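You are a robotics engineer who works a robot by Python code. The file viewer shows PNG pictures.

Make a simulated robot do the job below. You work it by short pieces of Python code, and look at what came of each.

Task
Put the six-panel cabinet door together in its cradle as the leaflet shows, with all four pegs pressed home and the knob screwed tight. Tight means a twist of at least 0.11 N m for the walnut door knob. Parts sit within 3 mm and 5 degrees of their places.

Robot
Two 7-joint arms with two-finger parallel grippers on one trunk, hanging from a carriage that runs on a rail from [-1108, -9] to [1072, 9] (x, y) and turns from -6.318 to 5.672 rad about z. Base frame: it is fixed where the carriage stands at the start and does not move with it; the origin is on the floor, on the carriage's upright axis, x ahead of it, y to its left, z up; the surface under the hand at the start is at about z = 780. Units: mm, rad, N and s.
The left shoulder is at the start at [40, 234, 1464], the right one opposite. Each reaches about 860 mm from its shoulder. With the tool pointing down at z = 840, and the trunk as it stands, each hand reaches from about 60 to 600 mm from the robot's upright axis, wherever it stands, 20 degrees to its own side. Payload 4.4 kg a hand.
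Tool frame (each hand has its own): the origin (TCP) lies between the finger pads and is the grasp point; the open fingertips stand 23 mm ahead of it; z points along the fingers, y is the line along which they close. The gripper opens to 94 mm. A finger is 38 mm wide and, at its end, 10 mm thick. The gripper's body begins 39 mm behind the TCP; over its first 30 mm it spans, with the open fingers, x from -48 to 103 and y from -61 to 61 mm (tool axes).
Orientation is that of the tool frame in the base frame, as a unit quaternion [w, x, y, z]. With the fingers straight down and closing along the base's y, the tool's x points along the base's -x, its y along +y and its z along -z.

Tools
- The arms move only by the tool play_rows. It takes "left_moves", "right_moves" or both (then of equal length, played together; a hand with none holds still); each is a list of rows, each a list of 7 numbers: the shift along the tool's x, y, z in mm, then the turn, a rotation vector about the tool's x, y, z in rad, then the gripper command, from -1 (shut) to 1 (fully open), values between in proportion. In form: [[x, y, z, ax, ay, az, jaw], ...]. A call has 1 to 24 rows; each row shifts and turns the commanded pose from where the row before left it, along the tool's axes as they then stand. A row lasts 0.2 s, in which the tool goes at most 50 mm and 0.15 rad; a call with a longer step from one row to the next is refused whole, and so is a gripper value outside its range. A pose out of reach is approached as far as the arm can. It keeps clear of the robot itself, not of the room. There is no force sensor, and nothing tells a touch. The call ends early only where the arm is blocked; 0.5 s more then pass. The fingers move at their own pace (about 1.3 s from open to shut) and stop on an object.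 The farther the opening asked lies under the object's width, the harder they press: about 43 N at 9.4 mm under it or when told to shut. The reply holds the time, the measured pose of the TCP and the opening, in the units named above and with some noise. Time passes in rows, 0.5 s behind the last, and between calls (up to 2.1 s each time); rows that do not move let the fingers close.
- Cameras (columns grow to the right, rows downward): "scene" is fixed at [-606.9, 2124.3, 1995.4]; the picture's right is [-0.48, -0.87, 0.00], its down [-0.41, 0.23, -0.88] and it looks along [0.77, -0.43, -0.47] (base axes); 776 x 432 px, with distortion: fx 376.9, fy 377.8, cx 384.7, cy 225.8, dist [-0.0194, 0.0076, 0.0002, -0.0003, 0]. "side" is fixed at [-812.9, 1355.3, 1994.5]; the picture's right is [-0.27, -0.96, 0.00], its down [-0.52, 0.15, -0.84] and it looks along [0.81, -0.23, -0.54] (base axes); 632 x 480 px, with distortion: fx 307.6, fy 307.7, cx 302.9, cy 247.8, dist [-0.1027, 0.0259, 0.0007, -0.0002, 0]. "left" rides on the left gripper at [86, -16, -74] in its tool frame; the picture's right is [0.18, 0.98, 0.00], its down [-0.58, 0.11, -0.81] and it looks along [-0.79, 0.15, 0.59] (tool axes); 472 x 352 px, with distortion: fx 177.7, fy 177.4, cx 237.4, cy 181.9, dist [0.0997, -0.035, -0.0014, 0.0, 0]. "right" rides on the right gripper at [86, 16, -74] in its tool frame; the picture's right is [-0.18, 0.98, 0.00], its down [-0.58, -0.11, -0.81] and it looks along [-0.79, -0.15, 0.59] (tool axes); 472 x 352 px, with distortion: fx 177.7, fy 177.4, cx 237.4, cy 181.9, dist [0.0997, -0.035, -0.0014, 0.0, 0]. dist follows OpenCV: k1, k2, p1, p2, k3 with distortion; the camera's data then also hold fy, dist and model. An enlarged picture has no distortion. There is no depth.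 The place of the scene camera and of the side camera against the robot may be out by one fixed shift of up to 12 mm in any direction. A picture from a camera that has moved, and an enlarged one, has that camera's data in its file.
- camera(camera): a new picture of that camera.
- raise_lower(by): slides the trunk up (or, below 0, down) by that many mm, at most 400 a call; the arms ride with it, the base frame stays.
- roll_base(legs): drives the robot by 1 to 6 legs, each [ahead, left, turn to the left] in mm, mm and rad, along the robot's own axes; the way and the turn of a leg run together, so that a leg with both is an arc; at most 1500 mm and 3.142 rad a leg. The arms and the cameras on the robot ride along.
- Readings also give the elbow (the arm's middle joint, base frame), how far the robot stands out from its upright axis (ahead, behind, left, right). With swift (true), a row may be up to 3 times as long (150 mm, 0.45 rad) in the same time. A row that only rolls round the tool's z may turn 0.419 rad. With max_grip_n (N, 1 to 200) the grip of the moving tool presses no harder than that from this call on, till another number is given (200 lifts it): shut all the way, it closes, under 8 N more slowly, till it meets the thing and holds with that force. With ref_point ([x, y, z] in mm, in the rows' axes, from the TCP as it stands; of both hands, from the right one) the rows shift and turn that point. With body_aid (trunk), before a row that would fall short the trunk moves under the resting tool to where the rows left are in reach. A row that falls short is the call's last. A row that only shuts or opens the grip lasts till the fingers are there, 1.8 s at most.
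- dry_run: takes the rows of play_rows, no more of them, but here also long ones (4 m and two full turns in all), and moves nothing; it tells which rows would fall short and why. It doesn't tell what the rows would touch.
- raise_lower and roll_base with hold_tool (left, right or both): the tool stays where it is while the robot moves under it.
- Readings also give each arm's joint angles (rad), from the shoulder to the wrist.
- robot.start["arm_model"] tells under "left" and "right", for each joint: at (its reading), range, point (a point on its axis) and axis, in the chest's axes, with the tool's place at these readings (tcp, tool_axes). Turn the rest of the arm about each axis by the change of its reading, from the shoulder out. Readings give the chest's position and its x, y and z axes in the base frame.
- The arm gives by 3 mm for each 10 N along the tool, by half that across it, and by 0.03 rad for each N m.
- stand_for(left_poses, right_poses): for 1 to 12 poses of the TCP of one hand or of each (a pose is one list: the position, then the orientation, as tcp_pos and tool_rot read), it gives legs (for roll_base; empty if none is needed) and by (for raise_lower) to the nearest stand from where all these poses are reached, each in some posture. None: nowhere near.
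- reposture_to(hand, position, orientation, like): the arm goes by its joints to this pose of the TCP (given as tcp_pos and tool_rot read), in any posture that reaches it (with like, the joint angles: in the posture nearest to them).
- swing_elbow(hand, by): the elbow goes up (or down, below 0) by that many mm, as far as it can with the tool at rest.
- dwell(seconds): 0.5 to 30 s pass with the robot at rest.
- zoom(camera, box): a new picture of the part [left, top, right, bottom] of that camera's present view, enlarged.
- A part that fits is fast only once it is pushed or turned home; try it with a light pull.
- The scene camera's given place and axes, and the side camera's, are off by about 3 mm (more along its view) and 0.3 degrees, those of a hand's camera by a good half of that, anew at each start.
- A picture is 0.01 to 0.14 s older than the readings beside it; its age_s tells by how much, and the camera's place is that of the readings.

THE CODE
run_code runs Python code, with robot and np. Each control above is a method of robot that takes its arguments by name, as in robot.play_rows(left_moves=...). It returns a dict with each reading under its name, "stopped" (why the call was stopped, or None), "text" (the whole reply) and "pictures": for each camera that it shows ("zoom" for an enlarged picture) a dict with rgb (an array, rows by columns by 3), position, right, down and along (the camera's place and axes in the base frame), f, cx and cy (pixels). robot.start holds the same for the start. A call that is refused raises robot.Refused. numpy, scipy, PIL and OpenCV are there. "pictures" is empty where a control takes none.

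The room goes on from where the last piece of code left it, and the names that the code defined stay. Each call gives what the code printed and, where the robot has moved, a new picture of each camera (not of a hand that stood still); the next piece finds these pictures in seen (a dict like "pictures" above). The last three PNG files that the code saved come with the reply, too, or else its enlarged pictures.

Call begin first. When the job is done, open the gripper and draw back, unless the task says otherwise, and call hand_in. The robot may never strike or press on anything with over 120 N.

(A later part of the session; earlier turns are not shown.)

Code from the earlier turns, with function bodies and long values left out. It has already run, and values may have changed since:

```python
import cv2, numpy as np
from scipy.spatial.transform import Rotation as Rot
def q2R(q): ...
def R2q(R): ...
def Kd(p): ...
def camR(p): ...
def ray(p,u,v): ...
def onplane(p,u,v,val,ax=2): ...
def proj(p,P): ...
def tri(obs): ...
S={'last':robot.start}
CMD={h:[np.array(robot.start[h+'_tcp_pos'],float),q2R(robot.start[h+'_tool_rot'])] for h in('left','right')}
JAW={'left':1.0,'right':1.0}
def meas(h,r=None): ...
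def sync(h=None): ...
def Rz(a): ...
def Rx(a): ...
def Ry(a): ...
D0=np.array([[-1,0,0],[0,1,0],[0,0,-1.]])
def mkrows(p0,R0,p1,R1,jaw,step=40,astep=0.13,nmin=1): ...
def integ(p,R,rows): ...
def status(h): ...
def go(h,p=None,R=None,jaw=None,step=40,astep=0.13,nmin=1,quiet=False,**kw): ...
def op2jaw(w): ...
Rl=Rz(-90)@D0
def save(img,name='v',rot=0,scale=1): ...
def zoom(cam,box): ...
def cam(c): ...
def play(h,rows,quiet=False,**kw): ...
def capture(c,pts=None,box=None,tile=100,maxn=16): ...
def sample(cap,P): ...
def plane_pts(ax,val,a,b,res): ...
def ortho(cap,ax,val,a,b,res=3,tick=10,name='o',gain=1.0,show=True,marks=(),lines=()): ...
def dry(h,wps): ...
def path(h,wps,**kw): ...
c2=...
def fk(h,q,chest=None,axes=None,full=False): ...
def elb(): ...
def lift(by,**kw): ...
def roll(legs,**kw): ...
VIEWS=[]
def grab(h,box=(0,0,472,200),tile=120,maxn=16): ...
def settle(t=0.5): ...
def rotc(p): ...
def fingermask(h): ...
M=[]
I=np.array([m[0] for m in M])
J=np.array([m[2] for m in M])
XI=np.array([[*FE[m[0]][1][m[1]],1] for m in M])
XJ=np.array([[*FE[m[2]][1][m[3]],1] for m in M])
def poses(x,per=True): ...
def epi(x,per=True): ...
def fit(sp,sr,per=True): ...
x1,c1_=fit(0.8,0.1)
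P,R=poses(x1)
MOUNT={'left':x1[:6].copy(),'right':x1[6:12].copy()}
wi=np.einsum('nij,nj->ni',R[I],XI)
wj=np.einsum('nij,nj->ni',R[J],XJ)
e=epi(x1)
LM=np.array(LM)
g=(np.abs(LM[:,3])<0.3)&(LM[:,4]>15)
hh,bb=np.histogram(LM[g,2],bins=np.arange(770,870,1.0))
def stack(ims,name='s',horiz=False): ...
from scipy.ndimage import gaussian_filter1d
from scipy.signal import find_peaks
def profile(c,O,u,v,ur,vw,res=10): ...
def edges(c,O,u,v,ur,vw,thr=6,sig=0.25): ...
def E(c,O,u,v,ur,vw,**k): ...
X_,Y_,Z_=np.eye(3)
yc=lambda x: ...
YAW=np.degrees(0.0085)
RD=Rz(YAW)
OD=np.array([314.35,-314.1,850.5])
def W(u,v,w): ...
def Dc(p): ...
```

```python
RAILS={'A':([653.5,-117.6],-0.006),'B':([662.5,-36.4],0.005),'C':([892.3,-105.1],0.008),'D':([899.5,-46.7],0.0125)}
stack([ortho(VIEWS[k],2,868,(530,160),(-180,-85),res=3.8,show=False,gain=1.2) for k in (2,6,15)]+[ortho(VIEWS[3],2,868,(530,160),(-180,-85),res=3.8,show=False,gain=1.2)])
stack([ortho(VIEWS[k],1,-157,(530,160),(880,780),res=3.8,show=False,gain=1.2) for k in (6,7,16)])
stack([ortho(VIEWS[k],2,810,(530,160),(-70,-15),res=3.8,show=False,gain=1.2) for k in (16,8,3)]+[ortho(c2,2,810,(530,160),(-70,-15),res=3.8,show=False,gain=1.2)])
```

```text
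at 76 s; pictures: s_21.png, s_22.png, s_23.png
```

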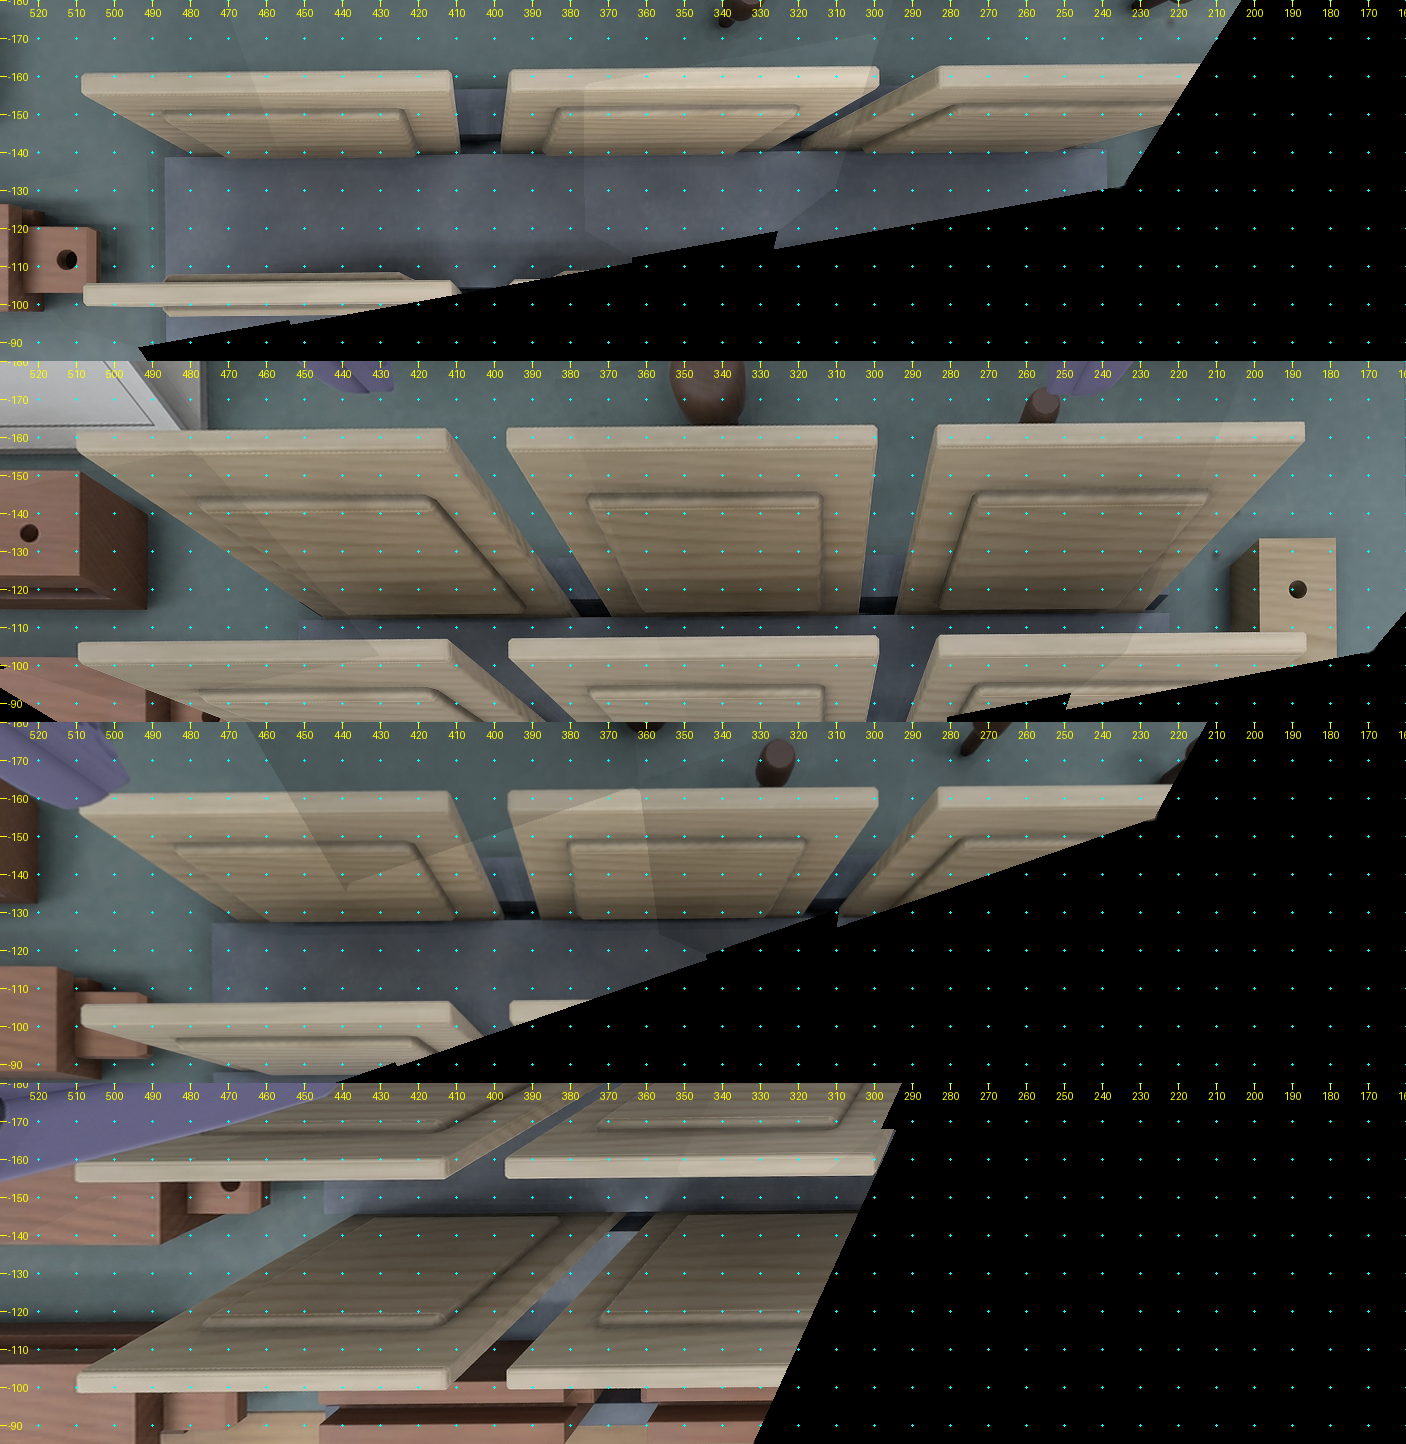

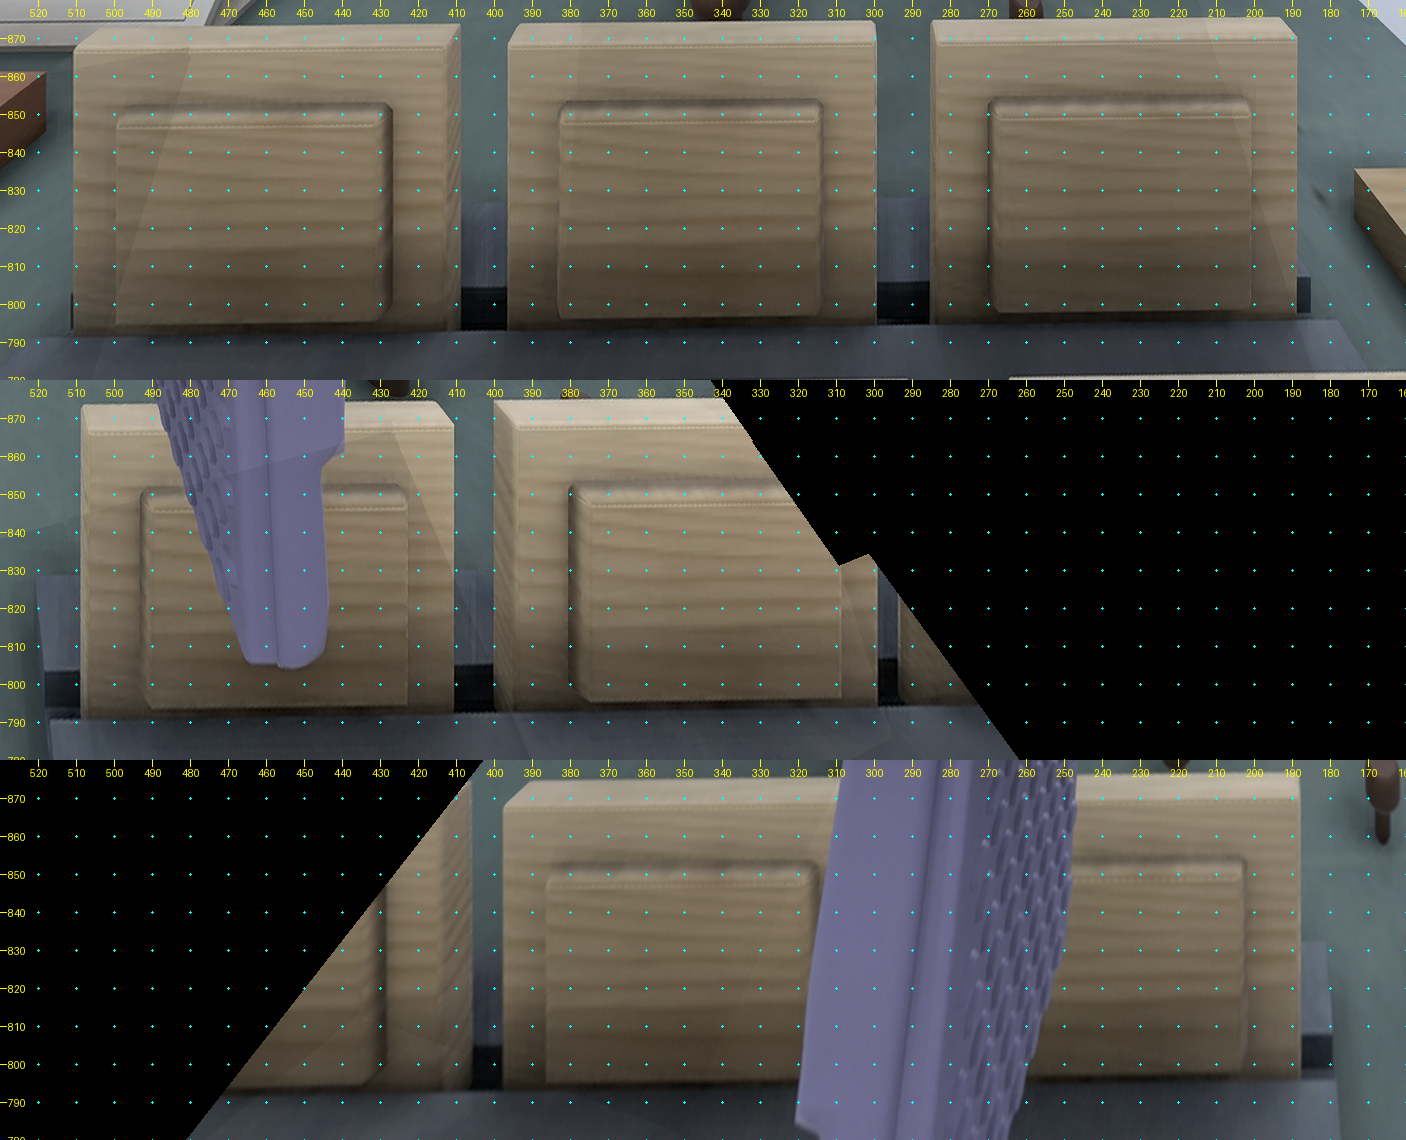

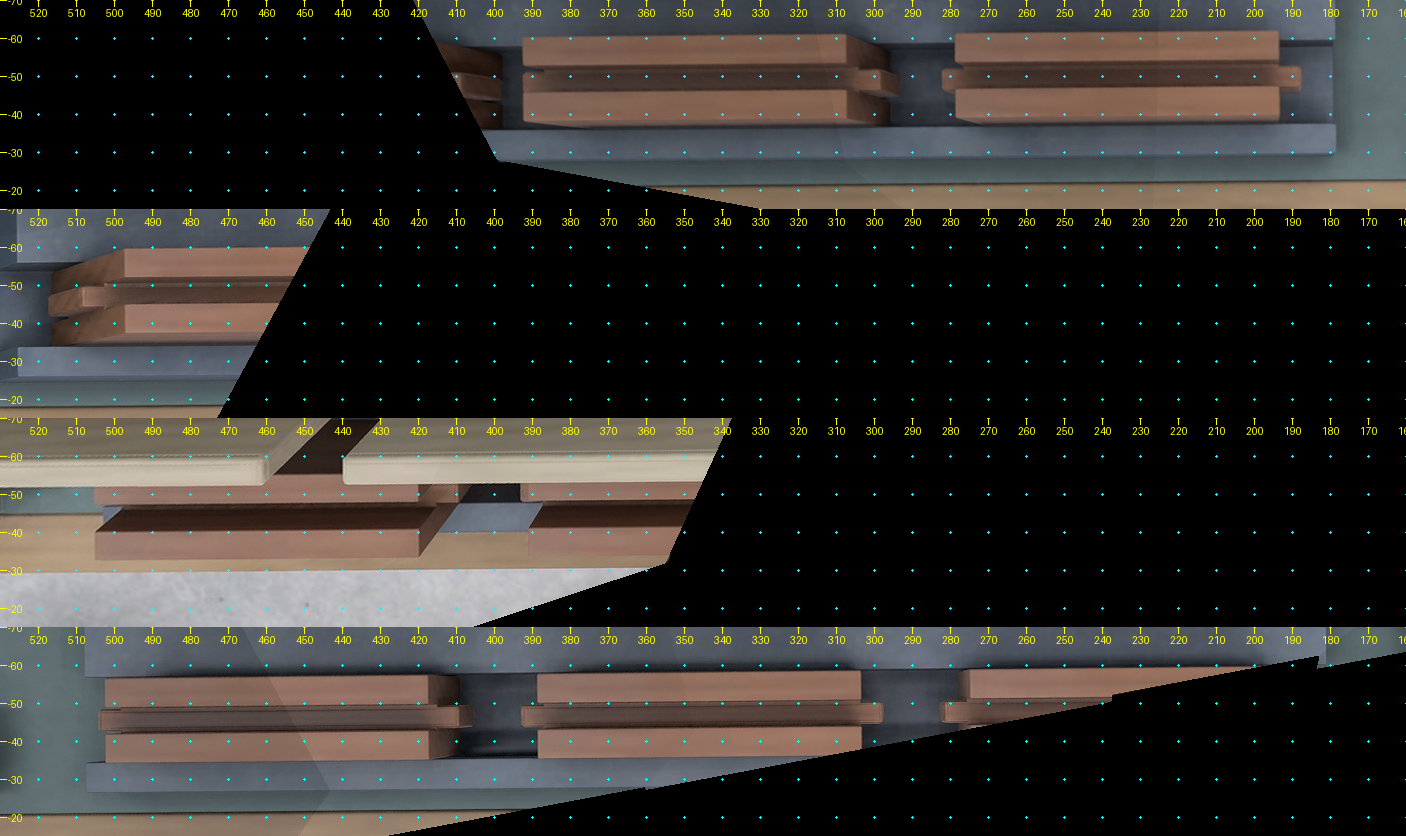

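```python
def incam(c,Rf,pf):
    """view expressed in a frame (Rf,pf)"""
    d=dict(c);d['pos']=Rf.T@(c['pos']-pf);d['R']=Rf.T@c['R'];return d
CT={}
for h in('left','right'):
    vs=[c for c in VIEWS if c['hand']==h]
    CT[h]=[np.mean([c['tcp'][1].T@(c['pos']-c['tcp'][0]) for c in vs],0),Rot.from_matrix([c['tcp'][1].T@c['R'] for c in vs]).mean().as_matrix()]
    print(h,CT[h][0],np.round(CT[h][1].T*1000))
def toolview(c):
    d=dict(c);d['pos'],d['R']=CT[c['hand']];return d
stack([np.hstack([ortho(toolview(VIEWS[k]),1,s*47,(-35,35),(-45,35),res=8,show=False,gain=1.4) for s in(-1,1)]) for k in (1,0)])
stack([np.hstack([ortho(VIEWS[k],1,y,(x+22,x-22),(825,775),res=7,show=False,gain=1.7) for x,y in ((355,-241),(311,-208),(231,-226),(154,-214))]) for k in (2,15,12)])
```

```text
left [ 84.06 -15.44 -74.06] [[ 183.  983.    1.]
 [-580.  108. -808.]
 [-794.  147.  590.]]
right [ 88.57  18.01 -75.27] [[-183.  983.   -2.]
 [-581. -110. -807.]
 [-793. -146.  591.]]
at 76 s; pictures: s_24.png, s_25.png
```

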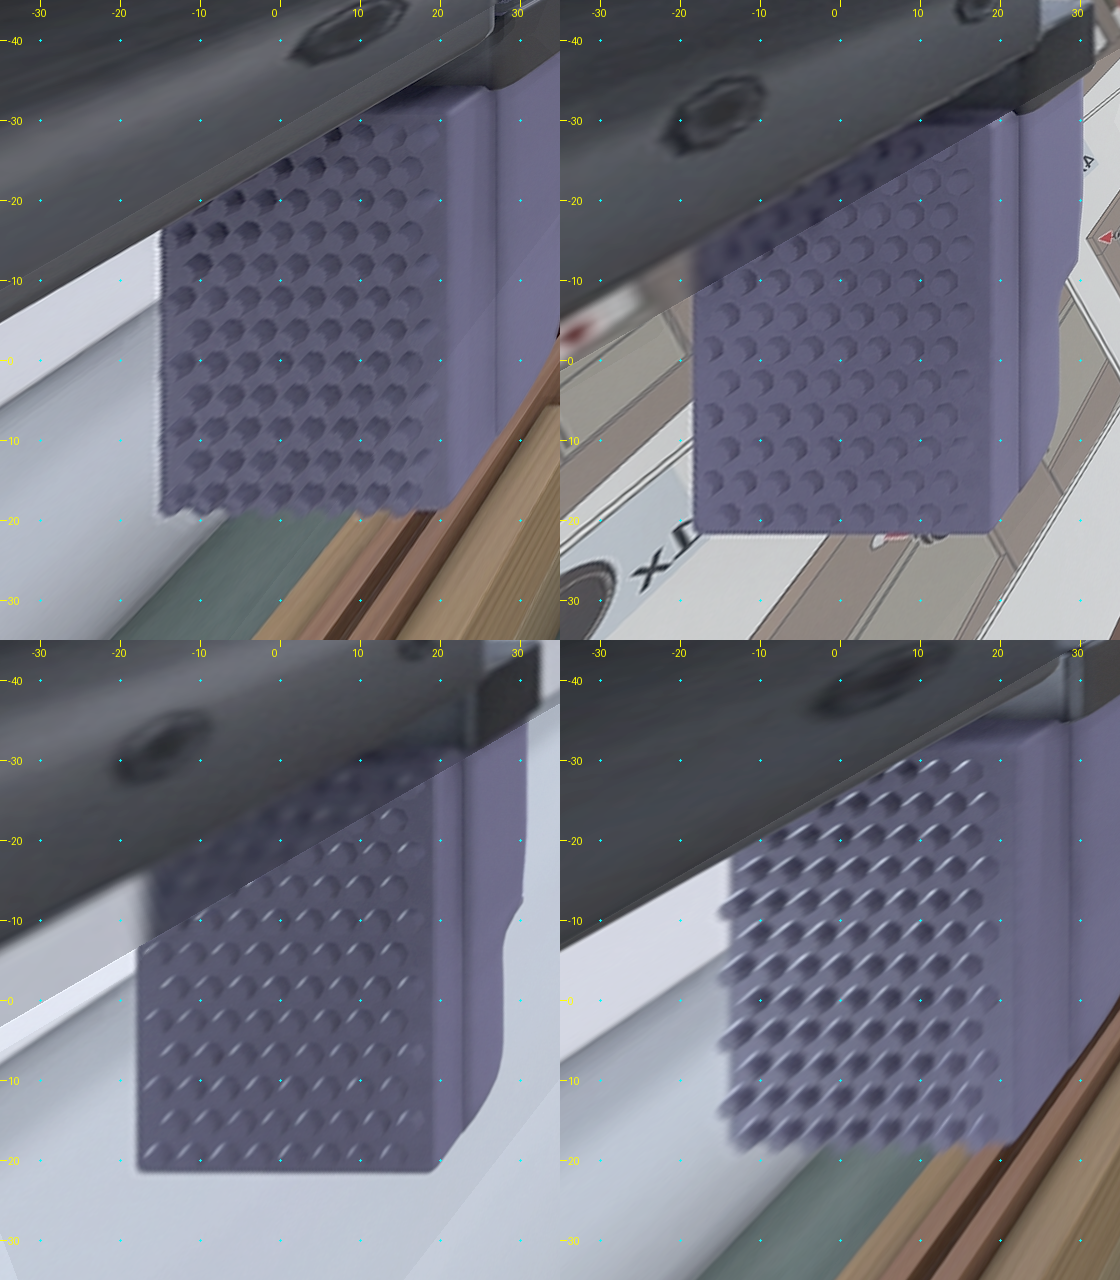

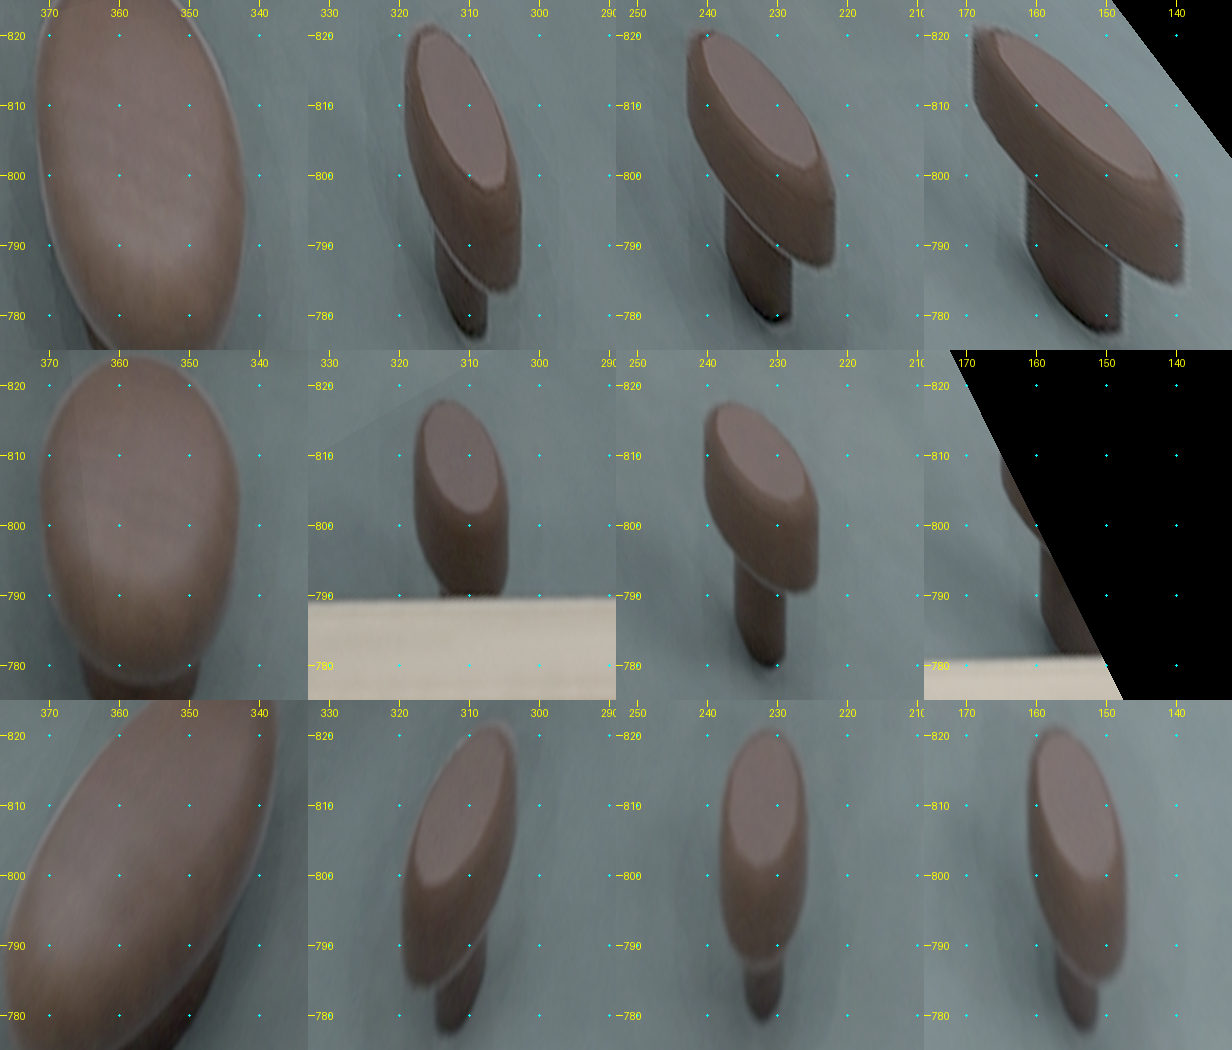

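```python
for k,c in enumerate(VIEWS):
    h=c['hand'];r=c['r'];Rt=c['R']@CT[h][1].T;pt=c['pos']-Rt@CT[h][0]
    pf,Rf=fk(h,r[h+'_joint angles'],r['chest position'],np.array(r['chest axes']).T)
    Rc=rotc(c['full'])@Rot.from_rotvec(np.radians(MOUNT[h][3:])).as_matrix();pc=c['full']['position']+rotc(c['full'])@MOUNT[h][:3]-Rc@CT[h][1].T@CT[h][0]
    print('%2d'%k,h[0],'fk',pf-pt,'read',c['tcp'][0]-pt,'cam',pc-pt,'cmd',c['cmd'][0]-pt,'| rot fk',np.degrees(Rot.from_matrix(Rf@Rt.T).as_rotvec()),'read',np.degrees(Rot.from_matrix(c['tcp'][1]@Rt.T).as_rotvec()))
```

```text
0 r fk [ 1.64 -0.43 -1.1 ] read [ 0.48  0.36 -0.38] cam [ 0.48 -0.3   0.37] cmd [0.08 0.46 0.12] | rot fk [-0.01 -0.16  0.04] read [ 0.03 -0.07  0.03]
 1 l fk [ 1.91 -0.58 -1.66] read [ 0.52 -0.51  0.92] cam [ 0.62 -0.05 -0.31] cmd [0.22 0.79 0.62] | rot fk [ 0.03 -0.11  0.03] read [-0.04 -0.05 -0.08]
 2 l fk [ 1.03 -0.71 -0.95] read [ 1.01 -0.23  0.08] cam [-0.54  0.16 -0.46] cmd [1.01 0.77 2.18] | rot fk [ 0.05  0.07 -0.04] read [ 0.04  0.   -0.  ]
 3 l fk [ 0.89 -1.04 -0.9 ] read [-0.77 -0.69 -0.24] cam [-0.73 -0.17 -0.14] cmd [ 0.93  2.31 -0.24] | rot fk [-0.06  0.04 -0.09] read [ 0.03 -0.03  0.04]
 4 l fk [ 1.25  0.21 -1.36] read [0.66 1.02 0.73] cam [-0.61 -0.8   0.18] cmd [0.46 1.52 0.63] | rot fk [-0.02  0.11 -0.04] read [0.03 0.05 0.12]
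 5 l fk [ 1.29 -0.7  -1.87] read [0.76 0.43 0.51] cam [ 0.17 -0.45  0.48] cmd [0.56 2.43 0.41] | rot fk [-0.1   0.01  0.  ] read [0.01 0.03 0.03]
 6 l fk [ 0.89 -0.65 -1.02] read [-0.72 -0.73 -0.51] cam [-0.8   0.72  0.08] cmd [0.88 0.57 0.79] | rot fk [ 0.05  0.12 -0.05] read [0.09 0.   0.  ]
 7 l fk [ 1.11 -1.12 -1.47] read [ 0.38  0.23 -0.19] cam [-0.17  0.49  0.22] cmd [2.58 1.53 0.91] | rot fk [-0.05  0.01 -0.09] read [ 0.06 -0.04  0.02]
 8 l fk [ 1.68 -0.62 -1.75] read [ 1.04 -0.72 -0.48] cam [ 0.75  0.4  -0.36] cmd [ 0.34 -0.42 -0.08] | rot fk [-0.02  0.02 -0.05] read [-0.08  0.07  0.02]
 9 l fk [ 1.46 -0.53 -1.71] read [-0.63 -0.29 -0.24] cam [ 0.37 -0.28 -0.25] cmd [ 0.67  1.51 -0.04] | rot fk [ 0.04  0.05 -0.03] read [0.09 0.05 0.05]
10 l fk [ 1.7  -0.77 -1.57] read [ 1.28  0.01 -0.3 ] cam [-1.04  0.16 -0.17] cmd [2.08 2.51 1.1 ] | rot fk [-0.06  0.1  -0.02] read [-0.04  0.09 -0.15]
11 l fk [ 1.15  0.07 -1.59] read [ 0.4  -0.69  0.39] cam [-0.6   0.25  0.41] cmd [1.   1.01 0.49] | rot fk [ 0.05  0.1  -0.06] read [ 0.03 -0.05 -0.02]
12 r fk [ 1.27  0.35 -1.14] read [0.98 1.05 0.12] cam [-0.44  0.63 -0.08] cmd [ 0.28  1.45 -1.68] | rot fk [0.02 0.   0.06] read [ 0.05 -0.04  0.05]
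13 r fk [ 0.89  0.12 -1.13] read [0.98 0.36 0.07] cam [ 0.41 -1.33  0.44] cmd [ 1.18 -0.04 -0.23] | rot fk [-0.13 -0.11 -0.03] read [-0.13 -0.1  -0.1 ]
14 r fk [ 1.58 -1.04 -1.07] read [-0.08  0.36 -0.46] cam [ 0.61  0.42 -0.07] cmd [-0.28  0.06  0.84] | rot fk [ 0.07 -0.09  0.02] read [ 0.05 -0.02 -0.01]
15 r fk [ 1.85  0.11 -1.47] read [-1.48 -0.5  -0.06] cam [ 1.53 -0.74 -0.05] cmd [1.42 2.   0.84] | rot fk [0.05 0.06 0.03] read [ 0.01 -0.04 -0.03]
16 r fk [ 0.89 -0.83  0.16] read [-0.25 -1.12  0.43] cam [ 0.08  0.9  -0.3 ] cmd [2.15 2.18 2.53] | rot fk [-0.03  0.04  0.07] read [0.04 0.01 0.08]
at 76 s; pictures: none, as the robot has not moved
```

```python
FKOFF=np.array([1.3,-0.55,-1.3])
def est(h,r=None):
    r=r or S['last'];pf,Rf=fk(h,r[h+'_joint angles'],r['chest position'],np.array(r['chest axes']).T)
    U,_,V=np.linalg.svd(Rf);Rf=U@V;pm,Rm=meas(h,r)
    return 0.7*(pf-FKOFF)+0.3*pm,Rot.from_matrix([Rf,Rm]).mean().as_matrix()
def rerr(R,Rd): return np.degrees(Rot.from_matrix(R@Rd.T).as_rotvec())
def hold(h,n=1,jaw=None,**kw): return play(h,[[0,0,0,0,0,0,JAW[h] if jaw is None else jaw]]*n,quiet=True,**kw)
def servo(h,p,R,tol=0.4,atol=0.12,it=4,verbose=True,gain=0.9,w=(1,1,1)):
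    p=np.array(p,float)
    for i in range(it+1):
        pe,Re=est(h);e=(pe-p)*w;a=rerr(Re,R)
        if (np.abs(e).max()<tol and np.abs(a).max()<atol) or i==it: break
        assert np.linalg.norm(e)<8 and np.linalg.norm(a)<3,(e,a)
        rows=mkrows(*CMD[h],CMD[h][0]-gain*e,Rot.from_rotvec(-np.radians(a)*gain).as_matrix()@CMD[h][1],JAW[h])+[[0,0,0,0,0,0,JAW[h]]]
        if not play(h,rows,quiet=True): break
    if verbose: print(h,'servo it',i,'at',pe,'err',pe-p,'rot',a,'open',S['last'][h+'_opening'])
    return pe-p
def rel(h,d,step=10,quiet=True,pad=1,**kw):
    rows=mkrows(*CMD[h],CMD[h][0]+np.array(d,float),CMD[h][1],JAW[h],step=step)+[[0,0,0,0,0,0,JAW[h]]]*pad
    return play(h,rows,quiet=quiet,**kw)
def grip(h,w=None,n=None):
    kw={} if n is None else {'max_grip_n':n}
    hold(h,1,-1.0 if w is None else op2jaw(w),**kw);hold(h,1);print(h,'opening',S['last'][h+'_opening'])
    return S['last'][h+'_opening']
def look(h,pts=None,box=None,tile=80,maxn=9):
    c=capture(h,pts=pts,box=box,tile=tile,maxn=maxn);c['hand']=h
    pe,Re=est(h);p=c['full'];Rc=rotc(p)@Rot.from_rotvec(np.radians(MOUNT[h][3:])).as_matrix();pc=p['position']+rotc(p)@MOUNT[h][:3]
    c['pos']=0.82*(pe+Re@CT[h][0])+0.18*pc;c['R']=Rot.from_matrix([Re@CT[h][1],Rc]).mean(weights=[2,1]).as_matrix();c['tcp']=(pe,Re);return c
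def boxpts(c,s):
    return np.array(c,float)+np.array([[i,j,k] for i in(-1,0,1) for j in(-1,0,1) for k in(-1,0,1)])*np.array(s,float)
path('right',[([100,-150,1080],Rl)]);path('left',[([680,-60,1060],Rl)])
lift(-75)
```

```text
right t 77.5 p [ 100.3 -150.5 1081.9] err [ 0.3 -0.5  1.9] rot err(deg) [-0.  0. -0.] open 93.9 J [-0.48  0.63 -0.55  2.38  0.21 -1.63  0.82] stop None
left t 78.5 p [ 681.2  -61.5 1060.1] err [ 1.2 -1.5  0.1] rot err(deg) [-0.    0.16 -0.08] open 94.0 J [-0.04  1.41 -1.43  2.29  0.13 -0.88  1.46] stop None
None
elbows [908.5, -35.6, 1376.3] [-133.0, 77.7, 1179.6] out [273.0, 156.0, 670.0, 524.0] chest [309.9, 2.9, 1469.1] trunk [-686.0, 84.0]
at 80 s; pictures: scene, right, left, side
```

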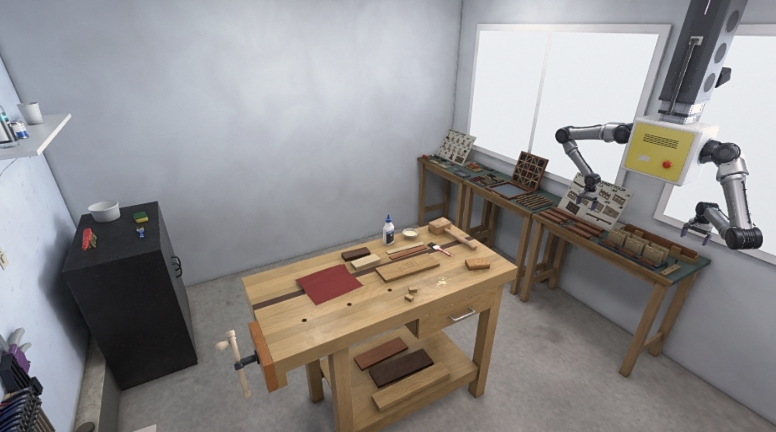

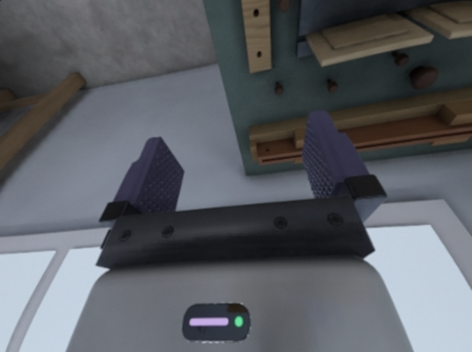

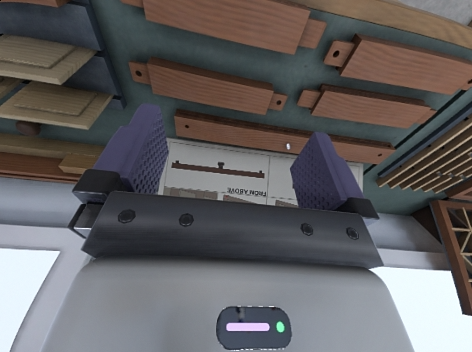

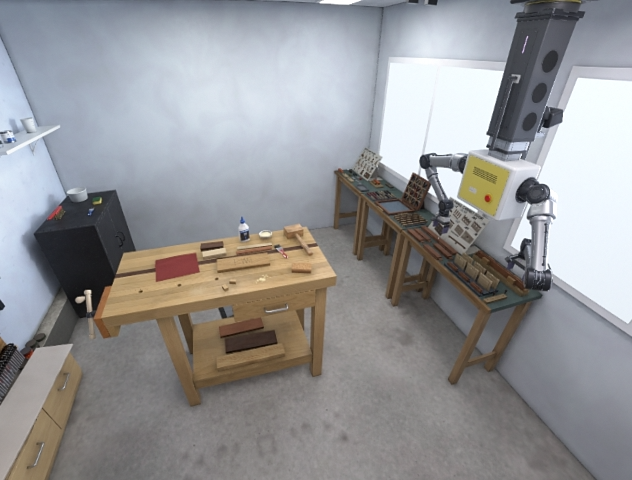

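```python
RX=Rz(-90)@Rl
RH=RD@np.array([[0,-1,0],[0,0,-1],[1,0,0.]])
GOFF=30.
def railpick(n,sgn=1):
    c,sl=RAILS[n];R=Rz(np.degrees(sl))@(RX if sgn>0 else D0)
    return np.array([c[0],c[1],805.5])+GOFF*R[:,0],R
pg,Rg=railpick('D')
print(dry('left',[(pg+[0,0,120],Rg),(pg,Rg),(pg+[0,0,150],Rg),([720,-80,1020],Rz(-90)@RX),([600,-200,1040],RH),(W(184,14,160),RH),(W(184,14,114),RH)]))
JAW['left']=op2jaw(46)
path('left',[(pg+[0,0,120],Rg),(pg+[0,0,50],Rg)]);elb()
servo('left',pg+[0,0,50],Rg)
c=look('left',boxpts([pg[0]-40,pg[1],802],[90,40,0]))
_=ortho(c,2,802.6,(990,790),(-110,0),res=6,gain=1.3)
```

```text
True
left t 83.2 p [930.6 -42.8 858.1] err [1.1  3.53 2.6 ] rot err(deg) [-0.    0.11 -0.03] open 45.8 J [ 0.15  1.31 -1.73  1.31  0.4   0.01 -0.36] stop None
elbows [900.0, -43.9, 1345.0] [-133.0, 77.7, 1179.6] out [273.0, 156.0, 737.0, 524.0] chest [310.0, 2.9, 1469.1] trunk [-686.0, 84.0]
left servo it 4 at [930.35 -46.02 855.46] err [ 0.85  0.3  -0.04] rot [ 0.04  0.01 -0.01] open 45.8
at 86 s; pictures: scene, left, side, o_26.png
```

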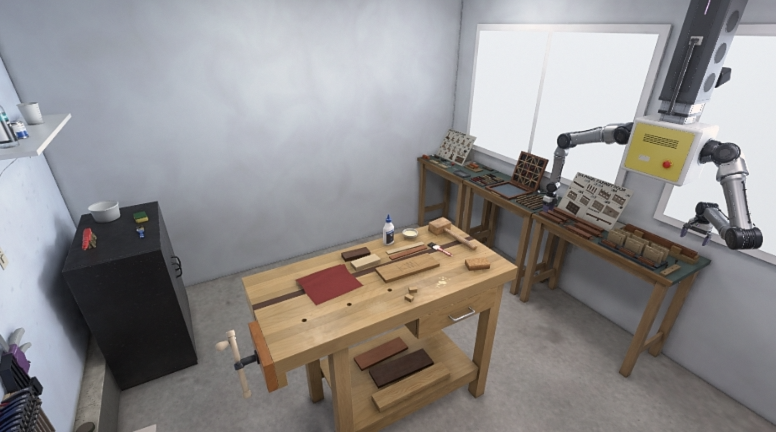

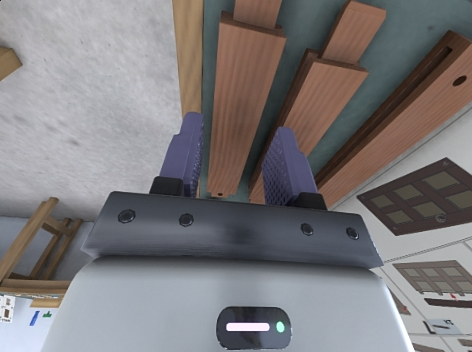

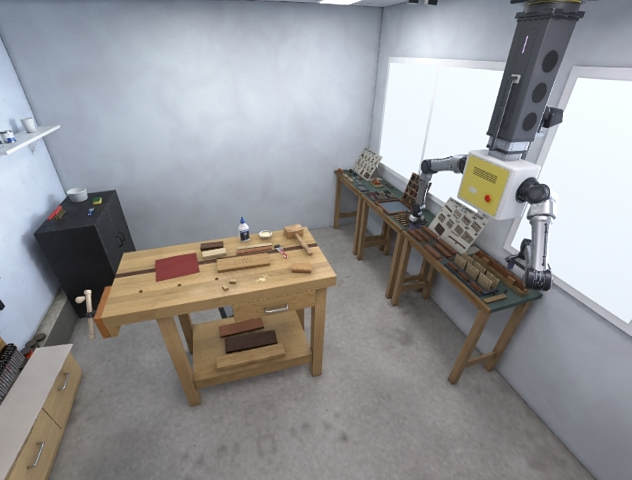

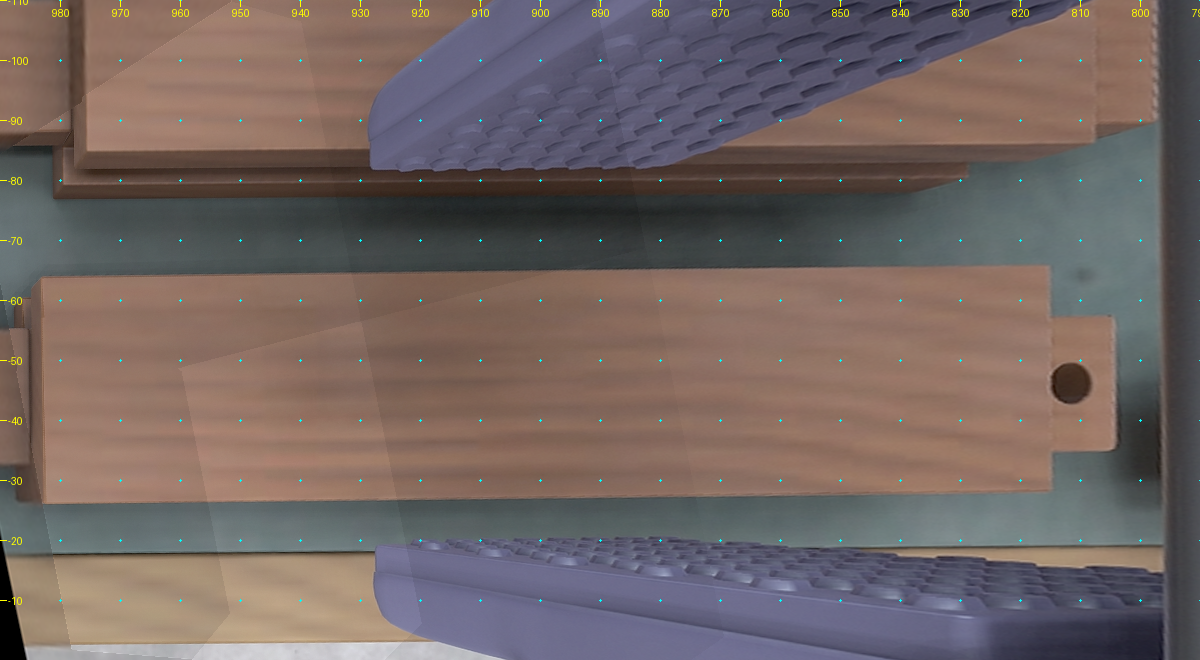

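```python
pg=pg+[0,0.4,0]
rel('left',[0,0,-24],step=12);servo('left',pg+[0,0,26],Rg,it=2,tol=0.6)
rel('left',[0,0,-22],step=8);servo('left',pg,Rg,it=3,tol=0.5)
grip('left')
pe,Re=est('left');print(pe,rerr(Re,Rg));status('left')
rel('left',[0,0,60],step=15);status('left')
```

```text
left servo it 0 at [929.35 -45.57 831.42] err [-0.15  0.35 -0.08] rot [0.01 0.09 0.03] open 45.8
left servo it 3 at [930.04 -46.39 805.46] err [ 0.55 -0.47 -0.04] rot [-0.19 -0.33 -0.  ] open 45.8
left opening 37.8
[930.06 -46.23 805.48] [-0.17 -0.33 -0.03]
left t 90.4 p [930.1 -46.8 803.7] err [ 0.61  1.04 -0.53] rot err(deg) [-0.08 -0.16 -0.06] open 37.8 J [ 0.15  1.15 -1.76  1.08  0.41  0.07 -0.33] stop None
left t 91.6 p [930.8 -46.2 864.9] err [1.31 1.64 0.67] rot err(deg) [ 0.03 -0.28 -0.06] open 37.8 J [ 0.13  1.34 -1.69  1.35  0.39 -0.02 -0.36] stop None
at 92 s; pictures: scene, left, side
```

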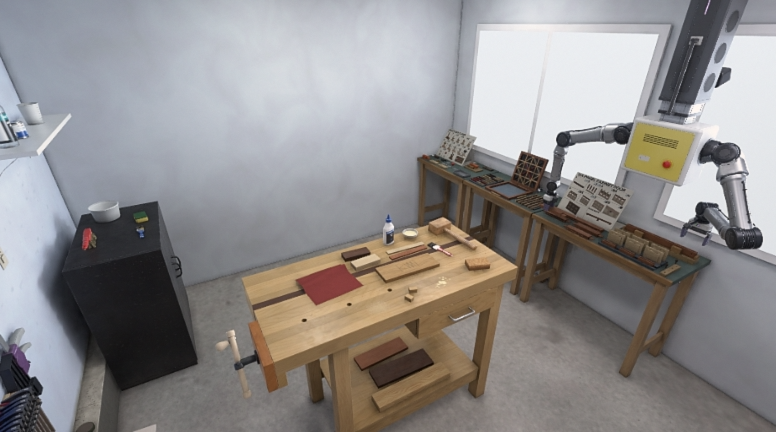

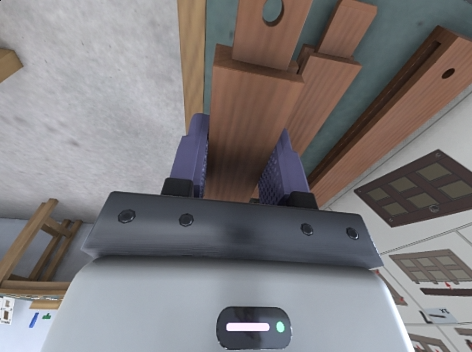

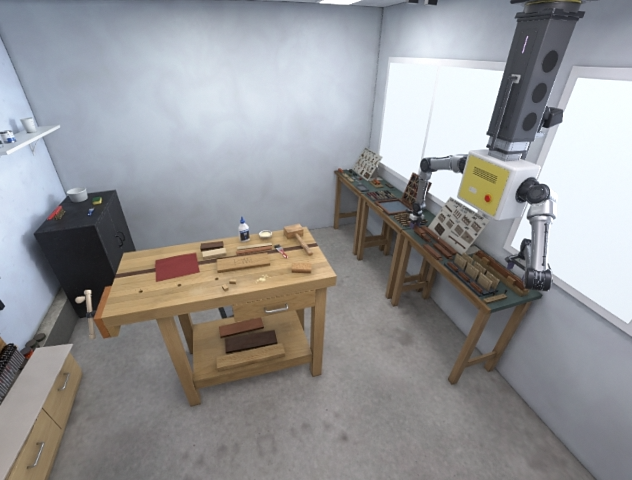

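```python
def inhand_rail(pe,Re,cen,Rpart):
    t=Re.T@(np.array(cen)-pe);t[1]=0;a=Rot.from_matrix(Re.T@Rpart).as_rotvec();return t,Rot.from_rotvec([0,a[1],0]).as_matrix()
def toolfor(IH,p,R):
    Rt=R@IH[1].T;return np.array(p)-Rt@IH[0],Rt
IH=inhand_rail(pe,Re,[899.1,-46.2,791.6],Rg);print(IH[0],np.degrees(Rot.from_matrix(IH[1]).as_rotvec()))
ph,Rh=toolfor(IH,W(184,0,84+26+25),RH)
path('left',[(pg+[0,0,150],Rg),([720,-80,1020],Rz(-90)@RX)]);elb()
path('left',[([600,-200,1050],RH)]);elb()
```

```text
[-31.03   0.    13.7 ] [ 0.   -0.33  0.  ]
left t 95.3 p [ 720.5  -79.6 1020.3] err [0.5 0.4 0.3] rot err(deg) [-0.24  0.08  0.08] open 37.7 J [ 0.09  1.57 -1.5   2.32  0.23 -0.76 -1.75] stop None
elbows [919.8, -36.3, 1437.6] [-133.0, 77.7, 1179.6] out [273.0, 155.0, 680.0, 524.0] chest [309.9, 2.9, 1469.0] trunk [-686.0, 84.0]
left t 98.4 p [ 600.9 -197.  1050.2] err [0.9 3.  0.2] rot err(deg) [-0.06  0.06 -0.09] open 37.7 J [-0.06  1.05 -1.5   2.04 -1.59 -1.54 -0.99] stop None
elbows [853.5, -19.3, 1255.7] [-133.0, 77.7, 1179.6] out [273.0, 156.0, 615.0, 524.0] chest [310.0, 3.0, 1469.1] trunk [-686.0, 84.0]
at 98 s; pictures: scene, left, side
```

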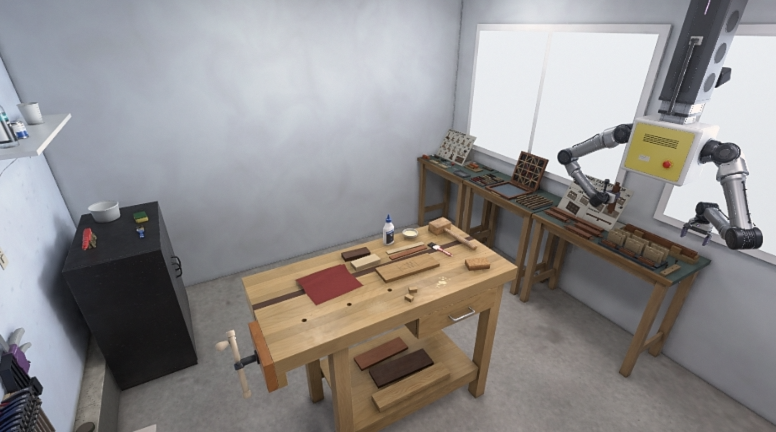

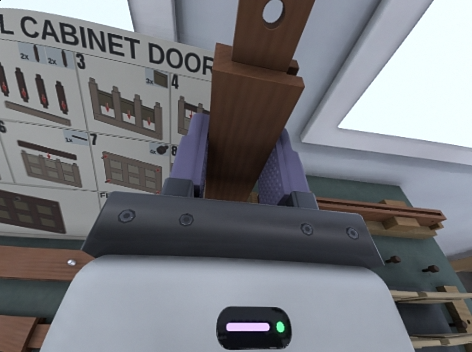

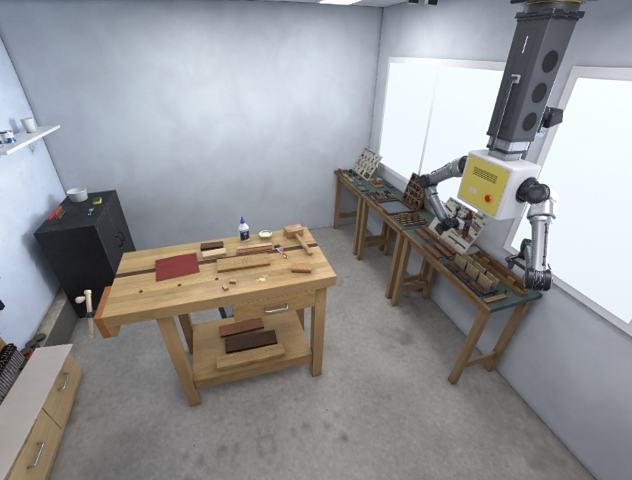

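```python
path('left',[([500,-230,1040],Rh),(ph,Rh)]);elb()
Ro=Ry(-45)@D0
path('right',[([200,-250,1000],Ry(-15)@Rz(-30)@D0),([290,-315,935],Ro)]);elb()
```

```text
left t 99.9 p [ 499.4 -297.4 1014.4] err [ 1.17  1.25 -2.05] rot err(deg) [-0.01 -0.46  0.32] open 37.7 J [ 0.11  0.74 -1.42  1.87 -1.43 -1.39 -1.15] stop None
elbows [775.4, -70.1, 1171.5] [-133.0, 77.7, 1179.6] out [326.0, 156.0, 536.0, 524.0] chest [309.9, 3.1, 1468.9] trunk [-686.0, 84.0]
right t 103.3 p [ 288.4 -314.4  935.9] err [-1.6  0.6  0.9] rot err(deg) [-0.15 -0.03  0.06] open 93.9 J [ 0.2   0.5  -1.02  1.7   1.03 -0.79 -0.9 ] stop None
elbows [776.5, -68.6, 1173.8] [-78.6, -125.4, 1134.5] out [378.0, 94.0, 536.0, 470.0] chest [309.8, 3.0, 1468.9] trunk [-686.0, 84.0]
at 103 s; pictures: scene, right, left, side
```

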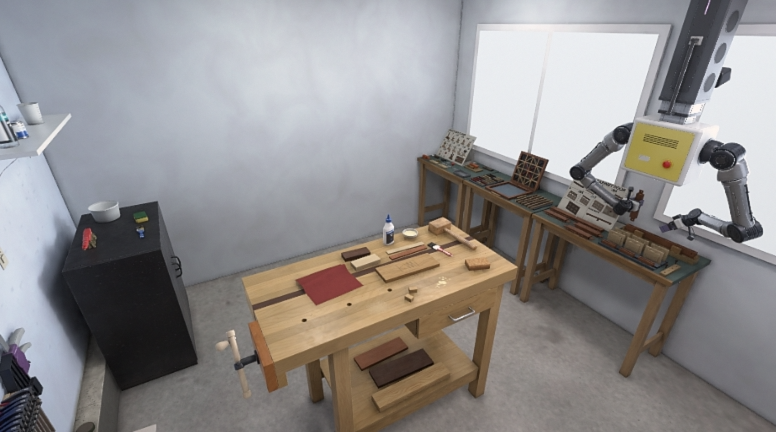

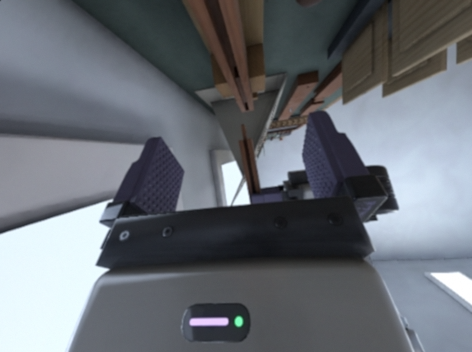

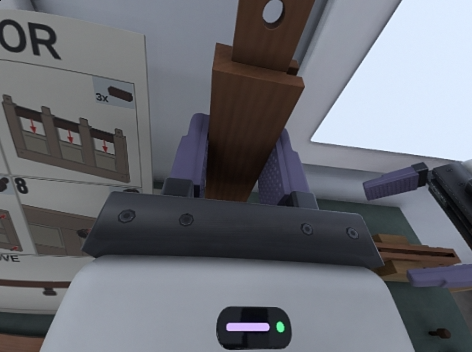

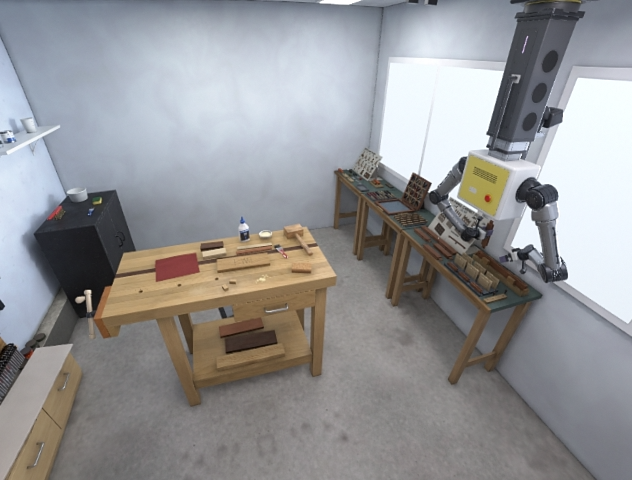

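```python
def dv(c): return incam(c,RD,OD)
def partpose(h,IH):
    pe,Re=est(h);return pe+Re@IH[0],Re@IH[1]
def railtip(h,IH):
    p,R=partpose(h,IH);return Dc(p-110*R[:,0]),rerr(R,RH)
ph,Rh=toolfor(IH,W(184,0,84+26+4),RH)
rel('left',[0,0,-20]);servo('left',ph,Rh);print(railtip('left',IH))
c=look('right',boxpts(W(184,0,60),[10,25,80]),tile=70)
a=ortho(dv(c),0,172,(-30,30),(40,-15),res=10,tick=5,gain=1.8,show=False);b=ortho(dv(c),0,165,(-30,30),(160,-5),res=550/165,gain=1.8,show=False)
stack([a,b[:550]],horiz=True)
```

```text
left servo it 4 at [ 498.43 -297.43  995.34] err [ 0.21  1.22 -0.11] rot [ 0.15 -0.38 -0.25] open 37.7
(array([185.08,   1.59,   3.85]), array([ 0.15, -0.38, -0.25]))
at 106 s; pictures: scene, left, side, s_27.png
```

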